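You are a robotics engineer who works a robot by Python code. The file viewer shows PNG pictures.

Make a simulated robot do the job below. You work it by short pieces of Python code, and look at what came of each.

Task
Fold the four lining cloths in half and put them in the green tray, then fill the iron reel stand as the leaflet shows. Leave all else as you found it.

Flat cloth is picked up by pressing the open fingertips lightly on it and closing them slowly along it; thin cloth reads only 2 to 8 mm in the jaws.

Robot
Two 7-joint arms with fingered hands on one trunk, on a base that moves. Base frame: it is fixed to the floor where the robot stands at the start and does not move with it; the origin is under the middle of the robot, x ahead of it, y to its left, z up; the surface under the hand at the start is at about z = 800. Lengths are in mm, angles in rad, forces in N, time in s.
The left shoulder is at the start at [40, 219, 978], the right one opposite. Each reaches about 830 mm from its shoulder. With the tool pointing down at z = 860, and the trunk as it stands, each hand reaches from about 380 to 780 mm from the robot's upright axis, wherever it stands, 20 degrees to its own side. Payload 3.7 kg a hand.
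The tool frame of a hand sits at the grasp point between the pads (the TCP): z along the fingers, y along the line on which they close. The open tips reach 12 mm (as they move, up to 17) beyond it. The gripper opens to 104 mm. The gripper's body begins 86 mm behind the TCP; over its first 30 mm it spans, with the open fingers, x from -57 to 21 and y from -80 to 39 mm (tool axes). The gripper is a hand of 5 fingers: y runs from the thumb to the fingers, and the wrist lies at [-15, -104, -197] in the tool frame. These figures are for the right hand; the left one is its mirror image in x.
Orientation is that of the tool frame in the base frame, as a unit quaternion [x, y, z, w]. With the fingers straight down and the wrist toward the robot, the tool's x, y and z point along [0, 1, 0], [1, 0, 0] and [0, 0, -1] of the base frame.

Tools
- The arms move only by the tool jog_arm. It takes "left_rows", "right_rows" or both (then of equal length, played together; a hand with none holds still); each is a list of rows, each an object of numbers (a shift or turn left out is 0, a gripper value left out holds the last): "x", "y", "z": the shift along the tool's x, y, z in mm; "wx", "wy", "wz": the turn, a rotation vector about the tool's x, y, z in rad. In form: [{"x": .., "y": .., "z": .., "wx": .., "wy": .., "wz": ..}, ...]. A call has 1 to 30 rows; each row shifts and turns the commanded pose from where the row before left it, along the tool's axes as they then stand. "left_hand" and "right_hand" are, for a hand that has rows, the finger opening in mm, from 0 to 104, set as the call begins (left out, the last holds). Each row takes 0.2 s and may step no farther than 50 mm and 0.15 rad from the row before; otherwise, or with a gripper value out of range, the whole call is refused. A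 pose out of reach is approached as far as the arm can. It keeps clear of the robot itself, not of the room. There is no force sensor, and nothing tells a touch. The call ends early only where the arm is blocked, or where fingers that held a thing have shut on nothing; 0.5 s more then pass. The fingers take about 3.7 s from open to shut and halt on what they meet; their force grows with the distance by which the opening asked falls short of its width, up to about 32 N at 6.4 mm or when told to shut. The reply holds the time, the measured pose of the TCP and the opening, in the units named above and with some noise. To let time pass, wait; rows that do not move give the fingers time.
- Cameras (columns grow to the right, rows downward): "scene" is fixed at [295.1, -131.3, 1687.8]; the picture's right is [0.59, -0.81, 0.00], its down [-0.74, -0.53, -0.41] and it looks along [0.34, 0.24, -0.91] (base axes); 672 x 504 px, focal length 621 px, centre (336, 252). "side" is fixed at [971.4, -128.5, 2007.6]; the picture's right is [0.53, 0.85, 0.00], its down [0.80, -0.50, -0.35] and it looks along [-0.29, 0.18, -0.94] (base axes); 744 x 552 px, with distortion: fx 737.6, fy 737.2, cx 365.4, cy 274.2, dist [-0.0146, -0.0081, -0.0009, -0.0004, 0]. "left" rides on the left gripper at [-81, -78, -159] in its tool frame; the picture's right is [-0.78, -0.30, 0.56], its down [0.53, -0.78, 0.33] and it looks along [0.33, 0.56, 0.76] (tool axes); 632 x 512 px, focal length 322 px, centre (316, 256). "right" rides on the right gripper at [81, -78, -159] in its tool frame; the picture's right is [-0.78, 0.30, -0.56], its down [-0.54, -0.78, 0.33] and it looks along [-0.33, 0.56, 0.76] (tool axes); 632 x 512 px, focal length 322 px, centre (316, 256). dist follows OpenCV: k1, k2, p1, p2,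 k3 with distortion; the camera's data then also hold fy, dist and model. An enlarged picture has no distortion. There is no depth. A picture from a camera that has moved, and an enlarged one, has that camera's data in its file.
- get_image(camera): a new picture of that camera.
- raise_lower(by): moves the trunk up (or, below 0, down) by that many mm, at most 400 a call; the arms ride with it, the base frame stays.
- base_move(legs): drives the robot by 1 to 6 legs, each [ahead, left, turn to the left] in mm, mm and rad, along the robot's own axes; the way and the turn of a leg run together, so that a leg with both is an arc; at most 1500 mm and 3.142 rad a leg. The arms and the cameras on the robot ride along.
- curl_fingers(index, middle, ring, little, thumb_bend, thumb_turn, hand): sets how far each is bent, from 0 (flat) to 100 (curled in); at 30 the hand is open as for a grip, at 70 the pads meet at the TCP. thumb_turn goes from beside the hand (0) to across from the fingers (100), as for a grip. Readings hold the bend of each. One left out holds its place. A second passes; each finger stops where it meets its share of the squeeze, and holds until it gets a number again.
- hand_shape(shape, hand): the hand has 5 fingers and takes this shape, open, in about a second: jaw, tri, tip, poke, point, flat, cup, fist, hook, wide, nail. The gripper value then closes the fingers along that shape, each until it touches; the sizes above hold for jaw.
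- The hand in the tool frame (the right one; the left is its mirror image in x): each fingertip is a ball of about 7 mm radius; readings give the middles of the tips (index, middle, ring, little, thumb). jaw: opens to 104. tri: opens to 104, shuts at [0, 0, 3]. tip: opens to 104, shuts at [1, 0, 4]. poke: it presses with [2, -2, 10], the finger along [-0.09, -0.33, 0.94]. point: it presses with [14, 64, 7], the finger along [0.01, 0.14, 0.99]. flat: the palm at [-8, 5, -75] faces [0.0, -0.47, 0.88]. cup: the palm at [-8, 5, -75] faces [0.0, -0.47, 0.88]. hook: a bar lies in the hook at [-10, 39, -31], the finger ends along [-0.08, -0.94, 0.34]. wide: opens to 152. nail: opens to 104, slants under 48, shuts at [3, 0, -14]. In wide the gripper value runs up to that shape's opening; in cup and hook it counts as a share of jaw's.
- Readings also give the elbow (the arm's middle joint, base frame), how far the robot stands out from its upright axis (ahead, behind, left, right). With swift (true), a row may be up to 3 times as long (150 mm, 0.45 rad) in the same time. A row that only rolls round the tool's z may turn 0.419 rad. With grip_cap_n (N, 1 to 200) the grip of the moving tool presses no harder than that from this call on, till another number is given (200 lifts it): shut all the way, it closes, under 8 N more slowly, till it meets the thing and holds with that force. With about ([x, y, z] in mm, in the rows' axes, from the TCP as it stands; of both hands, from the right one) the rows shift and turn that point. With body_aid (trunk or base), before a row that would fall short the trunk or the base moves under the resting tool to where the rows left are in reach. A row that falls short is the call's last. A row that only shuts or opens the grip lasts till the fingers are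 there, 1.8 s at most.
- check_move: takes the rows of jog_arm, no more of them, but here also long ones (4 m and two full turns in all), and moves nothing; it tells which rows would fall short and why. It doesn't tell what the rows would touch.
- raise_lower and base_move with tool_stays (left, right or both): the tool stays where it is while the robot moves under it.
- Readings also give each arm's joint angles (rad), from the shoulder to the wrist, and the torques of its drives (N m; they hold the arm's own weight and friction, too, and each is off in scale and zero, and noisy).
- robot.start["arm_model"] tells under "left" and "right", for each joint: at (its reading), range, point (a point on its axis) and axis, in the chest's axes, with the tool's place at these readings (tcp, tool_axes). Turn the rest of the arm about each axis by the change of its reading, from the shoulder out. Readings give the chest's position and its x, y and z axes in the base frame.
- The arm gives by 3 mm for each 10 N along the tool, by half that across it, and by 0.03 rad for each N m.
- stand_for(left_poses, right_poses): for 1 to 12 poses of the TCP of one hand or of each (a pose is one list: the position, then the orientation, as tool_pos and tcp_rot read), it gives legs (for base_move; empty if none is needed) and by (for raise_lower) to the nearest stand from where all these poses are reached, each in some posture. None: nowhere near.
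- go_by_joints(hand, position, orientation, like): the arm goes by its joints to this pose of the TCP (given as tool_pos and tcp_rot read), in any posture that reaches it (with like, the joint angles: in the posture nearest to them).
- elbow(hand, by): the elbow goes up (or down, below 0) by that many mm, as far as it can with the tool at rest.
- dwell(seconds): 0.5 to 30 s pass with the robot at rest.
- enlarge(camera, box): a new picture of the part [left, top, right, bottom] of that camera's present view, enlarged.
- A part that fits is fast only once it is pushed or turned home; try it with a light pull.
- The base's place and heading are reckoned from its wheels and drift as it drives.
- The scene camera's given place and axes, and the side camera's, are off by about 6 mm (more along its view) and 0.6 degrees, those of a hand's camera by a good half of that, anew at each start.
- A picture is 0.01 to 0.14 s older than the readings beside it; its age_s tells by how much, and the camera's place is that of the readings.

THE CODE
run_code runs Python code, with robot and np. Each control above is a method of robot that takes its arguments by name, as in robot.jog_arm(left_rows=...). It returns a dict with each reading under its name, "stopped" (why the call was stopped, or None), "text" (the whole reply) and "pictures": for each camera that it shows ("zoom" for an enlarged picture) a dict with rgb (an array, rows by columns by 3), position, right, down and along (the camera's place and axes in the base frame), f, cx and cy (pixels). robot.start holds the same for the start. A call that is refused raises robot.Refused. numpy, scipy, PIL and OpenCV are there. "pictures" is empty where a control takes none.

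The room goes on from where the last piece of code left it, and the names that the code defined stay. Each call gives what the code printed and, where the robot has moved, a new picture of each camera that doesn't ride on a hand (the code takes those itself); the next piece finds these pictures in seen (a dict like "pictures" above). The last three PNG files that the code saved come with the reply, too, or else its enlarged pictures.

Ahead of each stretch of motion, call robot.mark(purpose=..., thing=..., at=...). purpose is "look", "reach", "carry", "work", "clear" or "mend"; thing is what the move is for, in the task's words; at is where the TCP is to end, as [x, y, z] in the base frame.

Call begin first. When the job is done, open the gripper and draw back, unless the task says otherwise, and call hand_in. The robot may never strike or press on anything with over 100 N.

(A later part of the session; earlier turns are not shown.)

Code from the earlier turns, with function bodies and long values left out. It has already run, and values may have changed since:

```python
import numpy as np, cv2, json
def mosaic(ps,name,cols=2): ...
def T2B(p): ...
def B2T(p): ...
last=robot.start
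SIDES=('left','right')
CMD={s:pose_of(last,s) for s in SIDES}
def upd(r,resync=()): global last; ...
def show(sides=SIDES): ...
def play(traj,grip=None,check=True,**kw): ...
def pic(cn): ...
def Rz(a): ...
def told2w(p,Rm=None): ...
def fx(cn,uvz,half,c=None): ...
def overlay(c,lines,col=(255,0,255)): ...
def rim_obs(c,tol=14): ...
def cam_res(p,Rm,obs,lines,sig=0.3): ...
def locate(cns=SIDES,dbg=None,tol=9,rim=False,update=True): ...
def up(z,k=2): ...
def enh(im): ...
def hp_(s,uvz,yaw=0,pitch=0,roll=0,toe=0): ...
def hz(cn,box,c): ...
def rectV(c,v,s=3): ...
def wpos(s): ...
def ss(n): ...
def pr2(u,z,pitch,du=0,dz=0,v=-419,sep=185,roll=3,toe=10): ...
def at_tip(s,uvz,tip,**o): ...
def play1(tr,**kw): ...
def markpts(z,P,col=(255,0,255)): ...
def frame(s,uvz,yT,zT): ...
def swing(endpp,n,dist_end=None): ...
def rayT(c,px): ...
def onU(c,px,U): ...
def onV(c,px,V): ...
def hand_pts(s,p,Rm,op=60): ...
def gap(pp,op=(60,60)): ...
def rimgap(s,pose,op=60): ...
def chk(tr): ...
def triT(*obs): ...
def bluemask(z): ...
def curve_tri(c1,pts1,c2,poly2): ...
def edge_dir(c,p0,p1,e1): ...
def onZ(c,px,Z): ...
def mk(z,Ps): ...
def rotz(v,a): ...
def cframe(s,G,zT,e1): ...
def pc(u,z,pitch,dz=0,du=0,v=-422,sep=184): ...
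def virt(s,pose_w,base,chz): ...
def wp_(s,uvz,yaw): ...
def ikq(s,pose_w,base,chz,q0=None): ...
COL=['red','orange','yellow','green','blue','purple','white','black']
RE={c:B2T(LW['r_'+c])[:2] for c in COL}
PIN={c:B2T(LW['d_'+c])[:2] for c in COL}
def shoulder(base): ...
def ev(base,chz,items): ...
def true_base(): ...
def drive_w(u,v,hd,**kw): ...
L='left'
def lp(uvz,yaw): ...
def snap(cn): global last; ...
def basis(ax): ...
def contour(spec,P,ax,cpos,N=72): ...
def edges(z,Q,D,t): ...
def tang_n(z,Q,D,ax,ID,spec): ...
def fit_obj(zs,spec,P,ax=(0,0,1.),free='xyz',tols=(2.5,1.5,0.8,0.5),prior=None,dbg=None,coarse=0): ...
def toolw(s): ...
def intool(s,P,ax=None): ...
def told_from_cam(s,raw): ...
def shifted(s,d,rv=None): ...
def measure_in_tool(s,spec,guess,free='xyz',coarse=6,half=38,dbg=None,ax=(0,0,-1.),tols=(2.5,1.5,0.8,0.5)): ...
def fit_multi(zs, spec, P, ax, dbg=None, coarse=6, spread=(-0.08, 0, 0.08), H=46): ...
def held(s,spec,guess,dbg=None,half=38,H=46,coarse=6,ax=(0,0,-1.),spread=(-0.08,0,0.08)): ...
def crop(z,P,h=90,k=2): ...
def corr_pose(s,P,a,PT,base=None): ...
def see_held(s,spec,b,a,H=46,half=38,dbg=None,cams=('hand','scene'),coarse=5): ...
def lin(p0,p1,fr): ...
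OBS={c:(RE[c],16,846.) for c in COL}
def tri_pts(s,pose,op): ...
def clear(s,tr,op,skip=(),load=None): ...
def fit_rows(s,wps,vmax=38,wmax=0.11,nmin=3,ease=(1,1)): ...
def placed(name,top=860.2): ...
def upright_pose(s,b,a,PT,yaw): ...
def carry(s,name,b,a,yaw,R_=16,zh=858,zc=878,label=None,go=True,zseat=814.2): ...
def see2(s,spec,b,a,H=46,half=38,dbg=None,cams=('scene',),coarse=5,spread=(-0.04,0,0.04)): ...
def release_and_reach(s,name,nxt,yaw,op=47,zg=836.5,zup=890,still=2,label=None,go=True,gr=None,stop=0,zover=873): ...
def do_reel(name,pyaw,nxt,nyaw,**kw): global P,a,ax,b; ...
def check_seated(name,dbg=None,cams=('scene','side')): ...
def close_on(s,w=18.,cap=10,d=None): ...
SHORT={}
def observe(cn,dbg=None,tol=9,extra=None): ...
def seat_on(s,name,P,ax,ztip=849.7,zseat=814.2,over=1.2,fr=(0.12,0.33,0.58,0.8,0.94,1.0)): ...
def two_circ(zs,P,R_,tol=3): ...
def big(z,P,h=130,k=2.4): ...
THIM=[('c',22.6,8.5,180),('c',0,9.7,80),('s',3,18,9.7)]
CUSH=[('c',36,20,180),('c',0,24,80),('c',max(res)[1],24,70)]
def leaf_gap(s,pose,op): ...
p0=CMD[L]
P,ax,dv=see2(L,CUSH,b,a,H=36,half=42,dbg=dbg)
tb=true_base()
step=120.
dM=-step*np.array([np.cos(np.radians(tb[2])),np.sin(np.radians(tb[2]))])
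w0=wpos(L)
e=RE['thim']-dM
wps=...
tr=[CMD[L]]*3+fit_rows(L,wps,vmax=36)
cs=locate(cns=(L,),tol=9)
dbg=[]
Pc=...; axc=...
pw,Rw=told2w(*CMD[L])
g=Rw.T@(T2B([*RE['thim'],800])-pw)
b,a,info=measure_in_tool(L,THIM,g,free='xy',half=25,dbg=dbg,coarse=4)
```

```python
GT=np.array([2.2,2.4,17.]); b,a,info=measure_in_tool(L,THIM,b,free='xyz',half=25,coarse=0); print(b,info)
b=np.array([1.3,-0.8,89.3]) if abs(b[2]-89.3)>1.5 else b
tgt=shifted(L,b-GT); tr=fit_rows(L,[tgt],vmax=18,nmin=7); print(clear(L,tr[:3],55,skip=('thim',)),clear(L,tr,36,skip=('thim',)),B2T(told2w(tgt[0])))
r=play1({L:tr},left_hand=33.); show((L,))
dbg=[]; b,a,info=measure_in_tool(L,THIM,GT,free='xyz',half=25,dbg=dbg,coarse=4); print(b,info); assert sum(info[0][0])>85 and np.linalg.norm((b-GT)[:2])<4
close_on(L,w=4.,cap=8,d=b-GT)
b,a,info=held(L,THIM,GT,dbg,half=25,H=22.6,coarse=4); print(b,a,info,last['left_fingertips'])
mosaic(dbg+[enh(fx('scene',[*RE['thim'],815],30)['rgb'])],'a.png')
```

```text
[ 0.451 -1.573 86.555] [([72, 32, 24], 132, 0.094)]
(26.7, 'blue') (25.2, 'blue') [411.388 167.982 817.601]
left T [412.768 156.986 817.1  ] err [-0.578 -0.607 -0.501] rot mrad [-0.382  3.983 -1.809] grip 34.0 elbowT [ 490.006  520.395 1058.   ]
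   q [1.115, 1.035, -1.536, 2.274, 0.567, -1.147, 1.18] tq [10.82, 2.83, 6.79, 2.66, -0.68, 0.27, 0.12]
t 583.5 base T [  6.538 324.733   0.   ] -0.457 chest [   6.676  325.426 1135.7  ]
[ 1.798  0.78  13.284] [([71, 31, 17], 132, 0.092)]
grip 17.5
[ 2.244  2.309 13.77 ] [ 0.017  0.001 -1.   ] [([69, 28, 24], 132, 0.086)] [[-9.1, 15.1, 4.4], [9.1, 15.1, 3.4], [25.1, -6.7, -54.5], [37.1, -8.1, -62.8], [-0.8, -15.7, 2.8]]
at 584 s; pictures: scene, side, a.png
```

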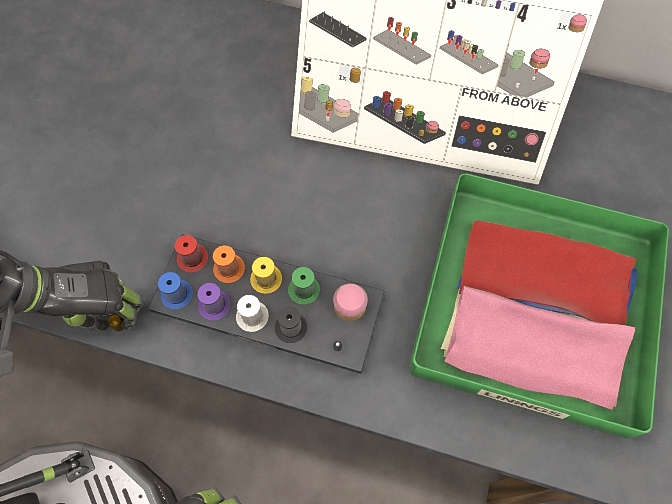

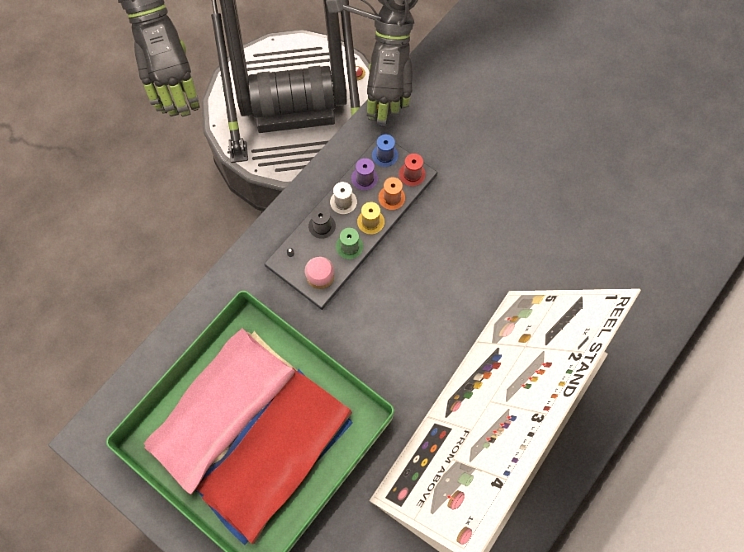

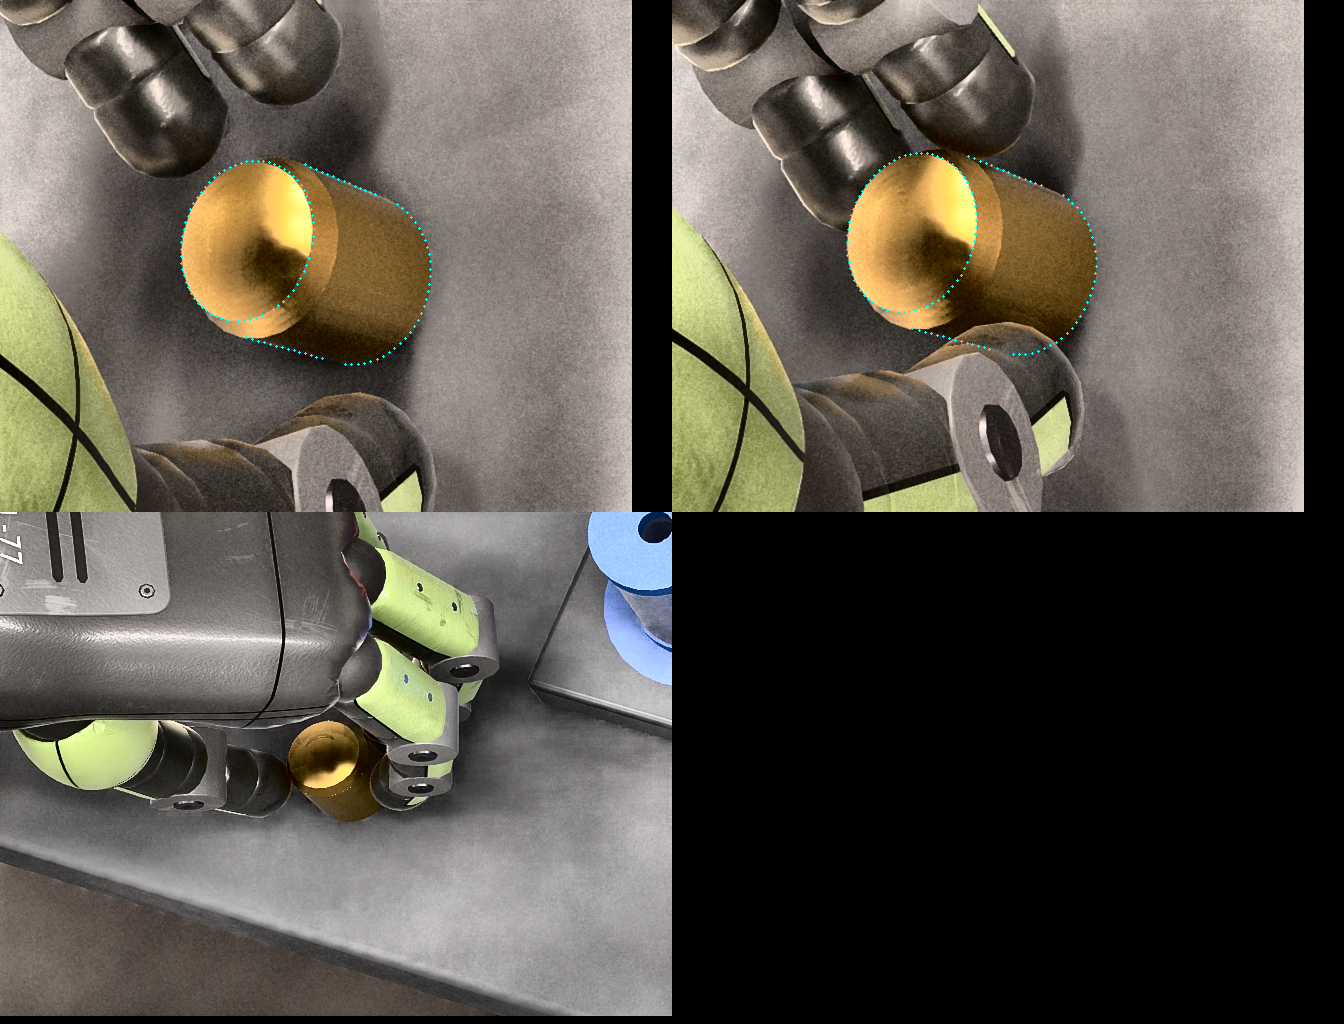

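```python
bw=b+np.array([81,78,159.])*(15.8-b[2])/172.   # along the camera ray, to the depth given by the table's height
print(bw)
tr=carry(L,'thim',bw,a,-62,R_=10,zh=838,zc=876,go=False); tr=[CMD[L]]+tr
print(chk({L:tr})[:100],min(gap({L:p,'right':CMD['right']},(20,27)) for p in tr))
robot.mark(purpose='carry',thing='thimble',at=[float(x) for x in tr[-1][0]-[0,0,24]])
r=play({L:tr}); show((L,))
dbg=[]; P,ax,dv=see2(L,THIM,b,a,H=22.6,half=25,dbg=dbg,coarse=4); print('off',B2T(P)[:2]-PIN['thim']); mosaic(dbg+[enh(pic(L)['rgb'])],'a.png')
```

```text
[ 3.2    3.229 15.647]
rows 17 clear (15.1, 'black')
every row is in reach
left  67.99027582609183
left T [ 459.454 -164.472  853.6  ] err [0.439 0.583 0.014] rot mrad [-4.077  0.182 -3.484] grip 10.8 elbowT [ 408.888  229.829 1071.9  ]
   q [1.358, 0.066, -1.442, 0.867, 0.976, -0.96, 0.593] tq [20.11, -0.33, 6.41, 1.45, -0.33, 0.64, 0.13]
t 589.0 base T [  6.538 324.733   0.   ] -0.457 chest [   6.516  323.468 1136.6  ]
drift T [ 0.811 -1.947  0.   ] mrad 30.9
  left rest [-0.005 -0.    -0.051] [-0.012  0.068  0.068] ['r_green', 'r_black'] rim 0 rms 0.01
  hand [ 467.23 -152.13  838.02] [-0.005 -0.038  0.999] [([72, 29, 18], 132, 0.078)]
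  both [ 468.14 -152.26  837.03] [-0.011 -0.039  0.999] [([72, 27, 16], 132, 0.126), ([55, 28, 10], 132, 0.115)]
off [-3.056  2.14 ]
at 589 s; pictures: scene, side, a.png
```

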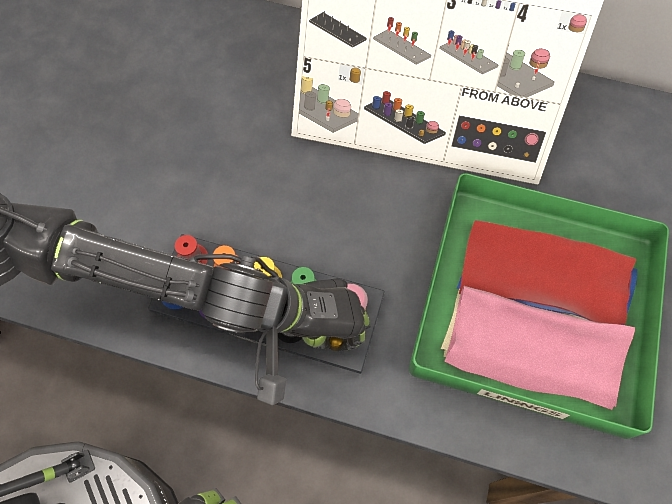

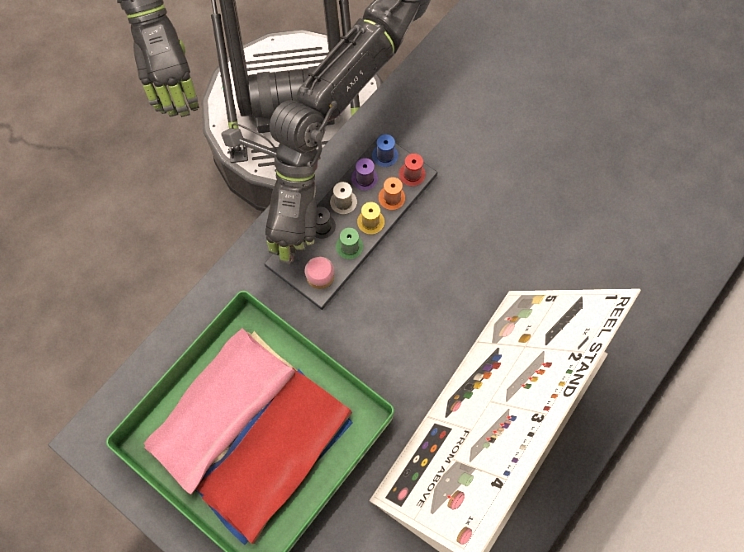

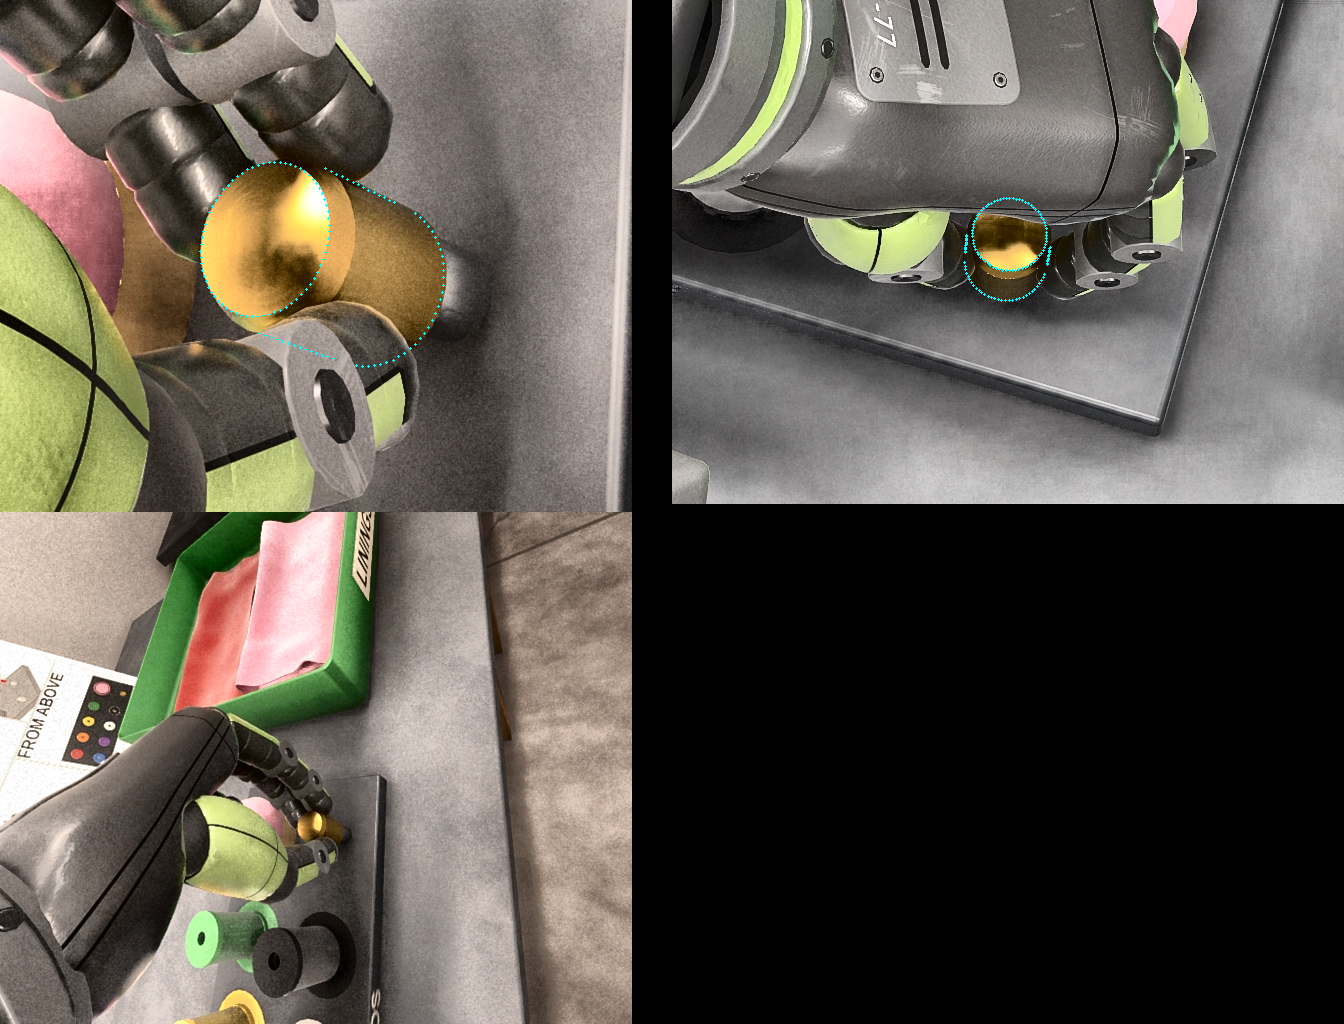

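```python
e=seat_on(L,'thim',P,ax,ztip=831.3,zseat=814.0,over=1.0,fr=(0.12,0.35,0.62,0.87,1.0)); show((L,))
dbg=[]; P,ax,dv=see2(L,THIM,b,a,H=22.6,half=25,dbg=dbg,coarse=4); print('off',B2T(P)[:2]-PIN['thim']); mosaic(dbg,'a.png')
```

```text
seat err [-0.1  0.2  1.5] (11.1, 'cush')
left T [ 462.366 -166.136  831.1  ] err [-0.098  0.165  1.522] rot mrad [ 1.452  2.261 -1.131] grip 10.8 elbowT [ 406.602  232.969 1058.1  ]
   q [1.309, 0.068, -1.435, 0.84, 0.955, -0.885, 0.59] tq [17.76, -0.89, 5.08, 0.97, -0.18, 0.6, 0.05]
t 590.5 base T [  6.538 324.733   0.   ] -0.457 chest [   5.894  324.112 1136.6  ]
drift T [ 0.887 -2.218  0.   ] mrad 31.5
  left rest [ 0.    -0.001 -0.093] [-0.02   0.143  0.034] ['r_green', 'r_black'] rim 0 rms 0.01
  hand [ 470.31 -153.94  816.4 ] [0.009 0.001 1.   ] [([72, 27, 18], 132, 0.069)]
  both [ 471.26 -153.58  815.55] [-0.004 -0.02   1.   ] [([72, 23, 13], 132, 0.113), ([65, 26, 15], 132, 0.164)]
off [0.063 0.815]
at 591 s; pictures: scene, side, a.png
```

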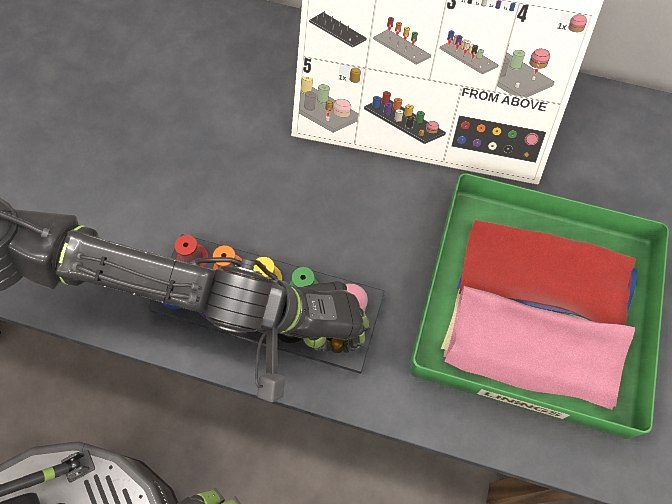

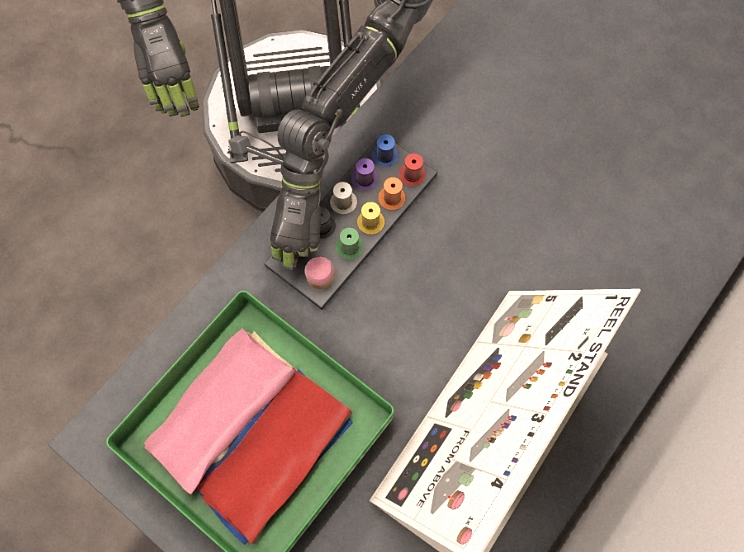

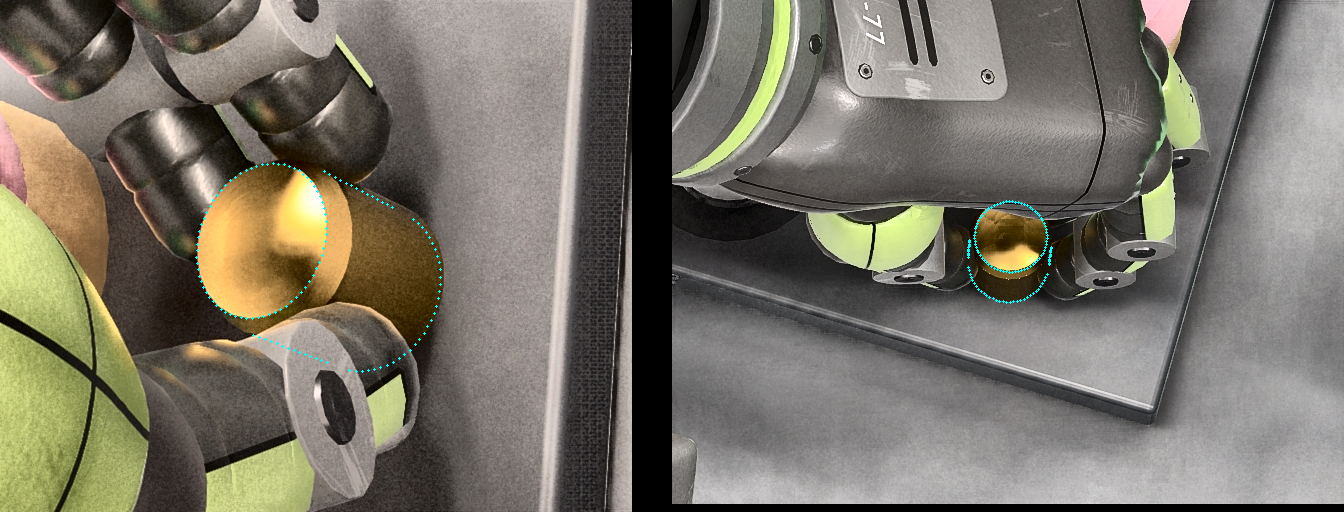

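```python
OBS['thim']=(PIN['thim'],10,837.)
w0=wpos(L); fin=lp([378,105,945],-58)
tr=[CMD[L]]*3+fit_rows(L,[(CMD[L][0]+[0,0,35],CMD[L][1]),lp([w0[0]-12,w0[1]+15,900],-61)],vmax=20,ease=(1,0))
print(clear(L,tr,33,skip=('thim','pin_thim')),clear(L,tr,33,skip=('pin_thim',)))
robot.mark(purpose='clear',thing='thimble',at=[float(x) for x in fin[0]])
r=play1({L:tr},left_hand=33.)
tr=fit_rows(L,[lp([425,-50,930],-60),fin],vmax=36,ease=(0.5,1)); print(clear(L,tr,80),min(gap({L:p,'right':CMD['right']},(80,80)) for p in tr))
r=play1({L:tr,'right':[CMD['right']]*len(tr)},left_hand=80.,right_hand=80.); show()
dbg=[]; Pt,axt,info=fit_obj([fx(cn,[*PIN['thim'],825],22) for cn in ('scene','side')],THIM,T2B([*PIN['thim'],814]),free='xyzt',coarse=2,dbg=dbg); print('thimble',(B2T(Pt)-[*PIN['thim'],814]).round(2),axt,info)
Pc,axc,info=fit_obj([fx(cn,[*PIN['cush'],832],40) for cn in ('scene','side')],CUSH,T2B([*PIN['cush'],814]),free='xyzt',coarse=2); print('cushion',(B2T(Pc)-[*PIN['cush'],814]).round(2),axc)
for n_ in COL: check_seated(n_)
mosaic([fx('scene',[510,-30,830],135),fx('side',[510,-30,830],150),fx('scene',[620,-420,815],165),fx('side',[620,-420,815],190)],'a.png')
mosaic(dbg,'b.png')
```

```text
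(11.0, 'cush') (4.8, 'thim')
(43.7, 'black') 66.30628804442287
left T [381.18   96.023 943.7  ] err [0.881 0.721 0.2  ] rot mrad [-0.188  1.991 -1.618] grip 81.7 elbowT [ 505.885  435.577 1108.   ]
   q [1.433, 0.803, -1.396, 2.26, 0.942, -1.445, 1.201] tq [13.35, 0.47, 7.09, 0.02, -0.61, 0.33, 0.03]
right T [197.748 -82.404 951.9  ] err [-0.133 -0.377 -0.3  ] rot mrad [ 2.571 -1.374 -1.448] grip 79.6 elbowT [-173.209 -168.991 1120.   ]
   q [1.47, 0.995, -1.45, 2.365, 0.869, -1.339, 1.253] tq [11.69, -1.15, 5.51, 1.22, -0.66, 0.35, 0.03]
t 595.7 base T [  6.538 324.733   0.   ] -0.457 chest [   6.704  325.204 1136.5  ]
thimble [0.66 0.77 0.17] [-0.001 -0.     1.   ] [([63, 32, 22], 132, 0.085), ([67, 32, 28], 132, 0.079)]
cushion [0.36 0.46 0.17] [ 0.    -0.001  1.   ]
red on pin [ 0.44  0.64 -0.12] [-0.002 -0.003  1.   ] [(209, 0.072), (212, 0.097)]
orange on pin [ 0.51  0.8  -0.05] [-0.002 -0.002  1.   ] [(222, 0.071), (213, 0.102)]
yellow on pin [-0.12 -0.28 -0.13] [-0.002 -0.002  1.   ] [(212, 0.071), (211, 0.099)]
green on pin [ 1.08 -0.36 -0.09] [-0.001 -0.002  1.   ] [(208, 0.073), (203, 0.089)]
blue on pin [ 0.16  0.41 -0.02] [ 0.001 -0.004  1.   ] [(216, 0.076), (219, 0.09)]
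purple on pin [ 1.13  0.09 -0.05] [ 0.    -0.003  1.   ] [(214, 0.075), (217, 0.094)]
white on pin [-0.17 -0.33 -0.05] [-0.    -0.002  1.   ] [(204, 0.084), (213, 0.1)]
black on pin [ 0.29 -0.57 -0.17] [0.003 0.003 1.   ] [(181, 0.104), (167, 0.109)]
at 596 s; pictures: scene, side, a.png, b.png
```

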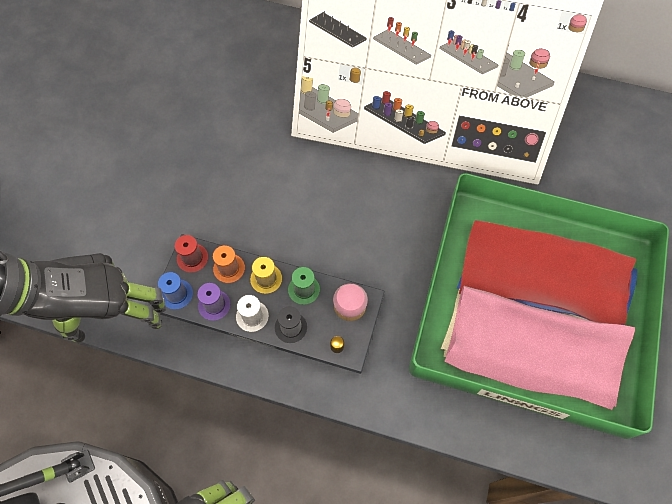

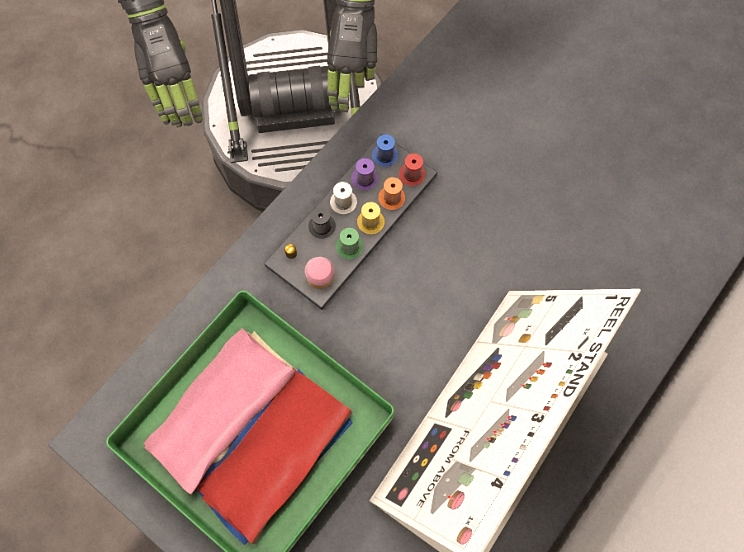

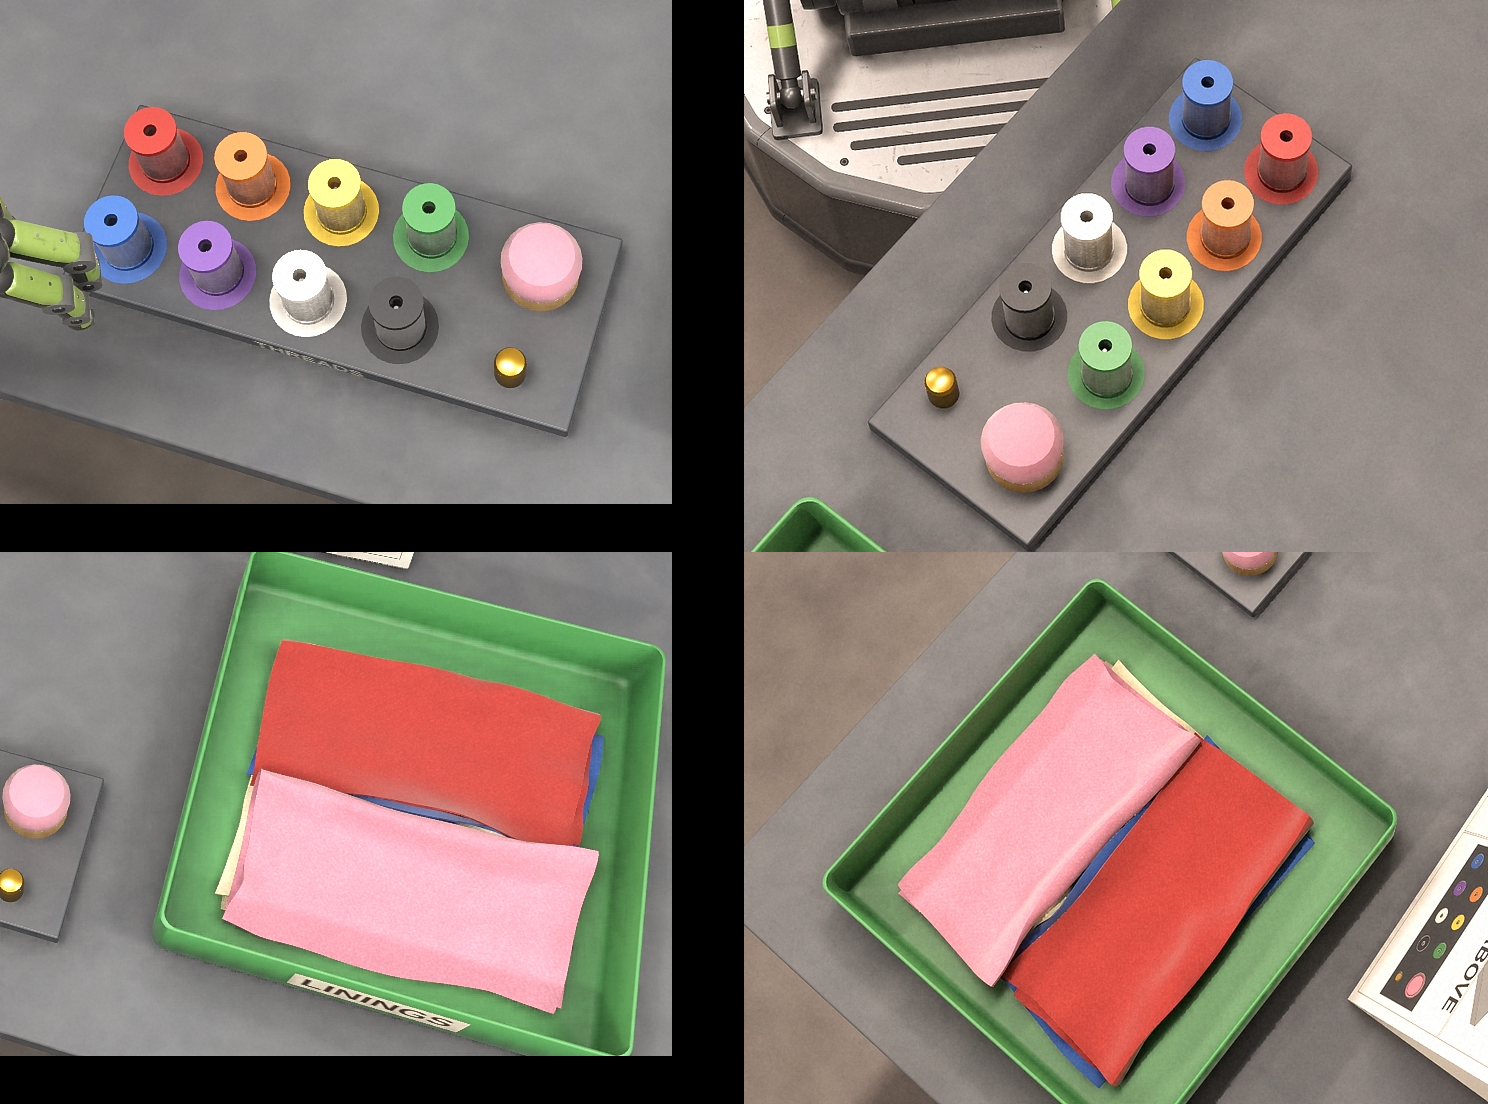

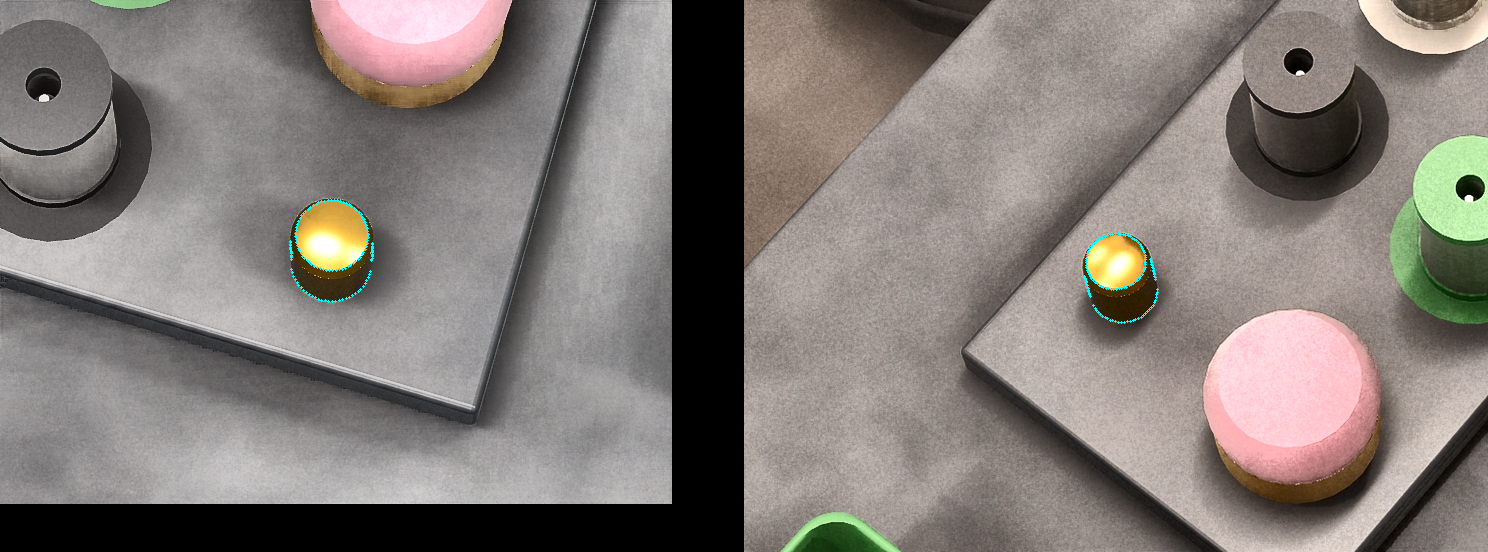

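Request:
hand_in()

```text
Handed in.
```

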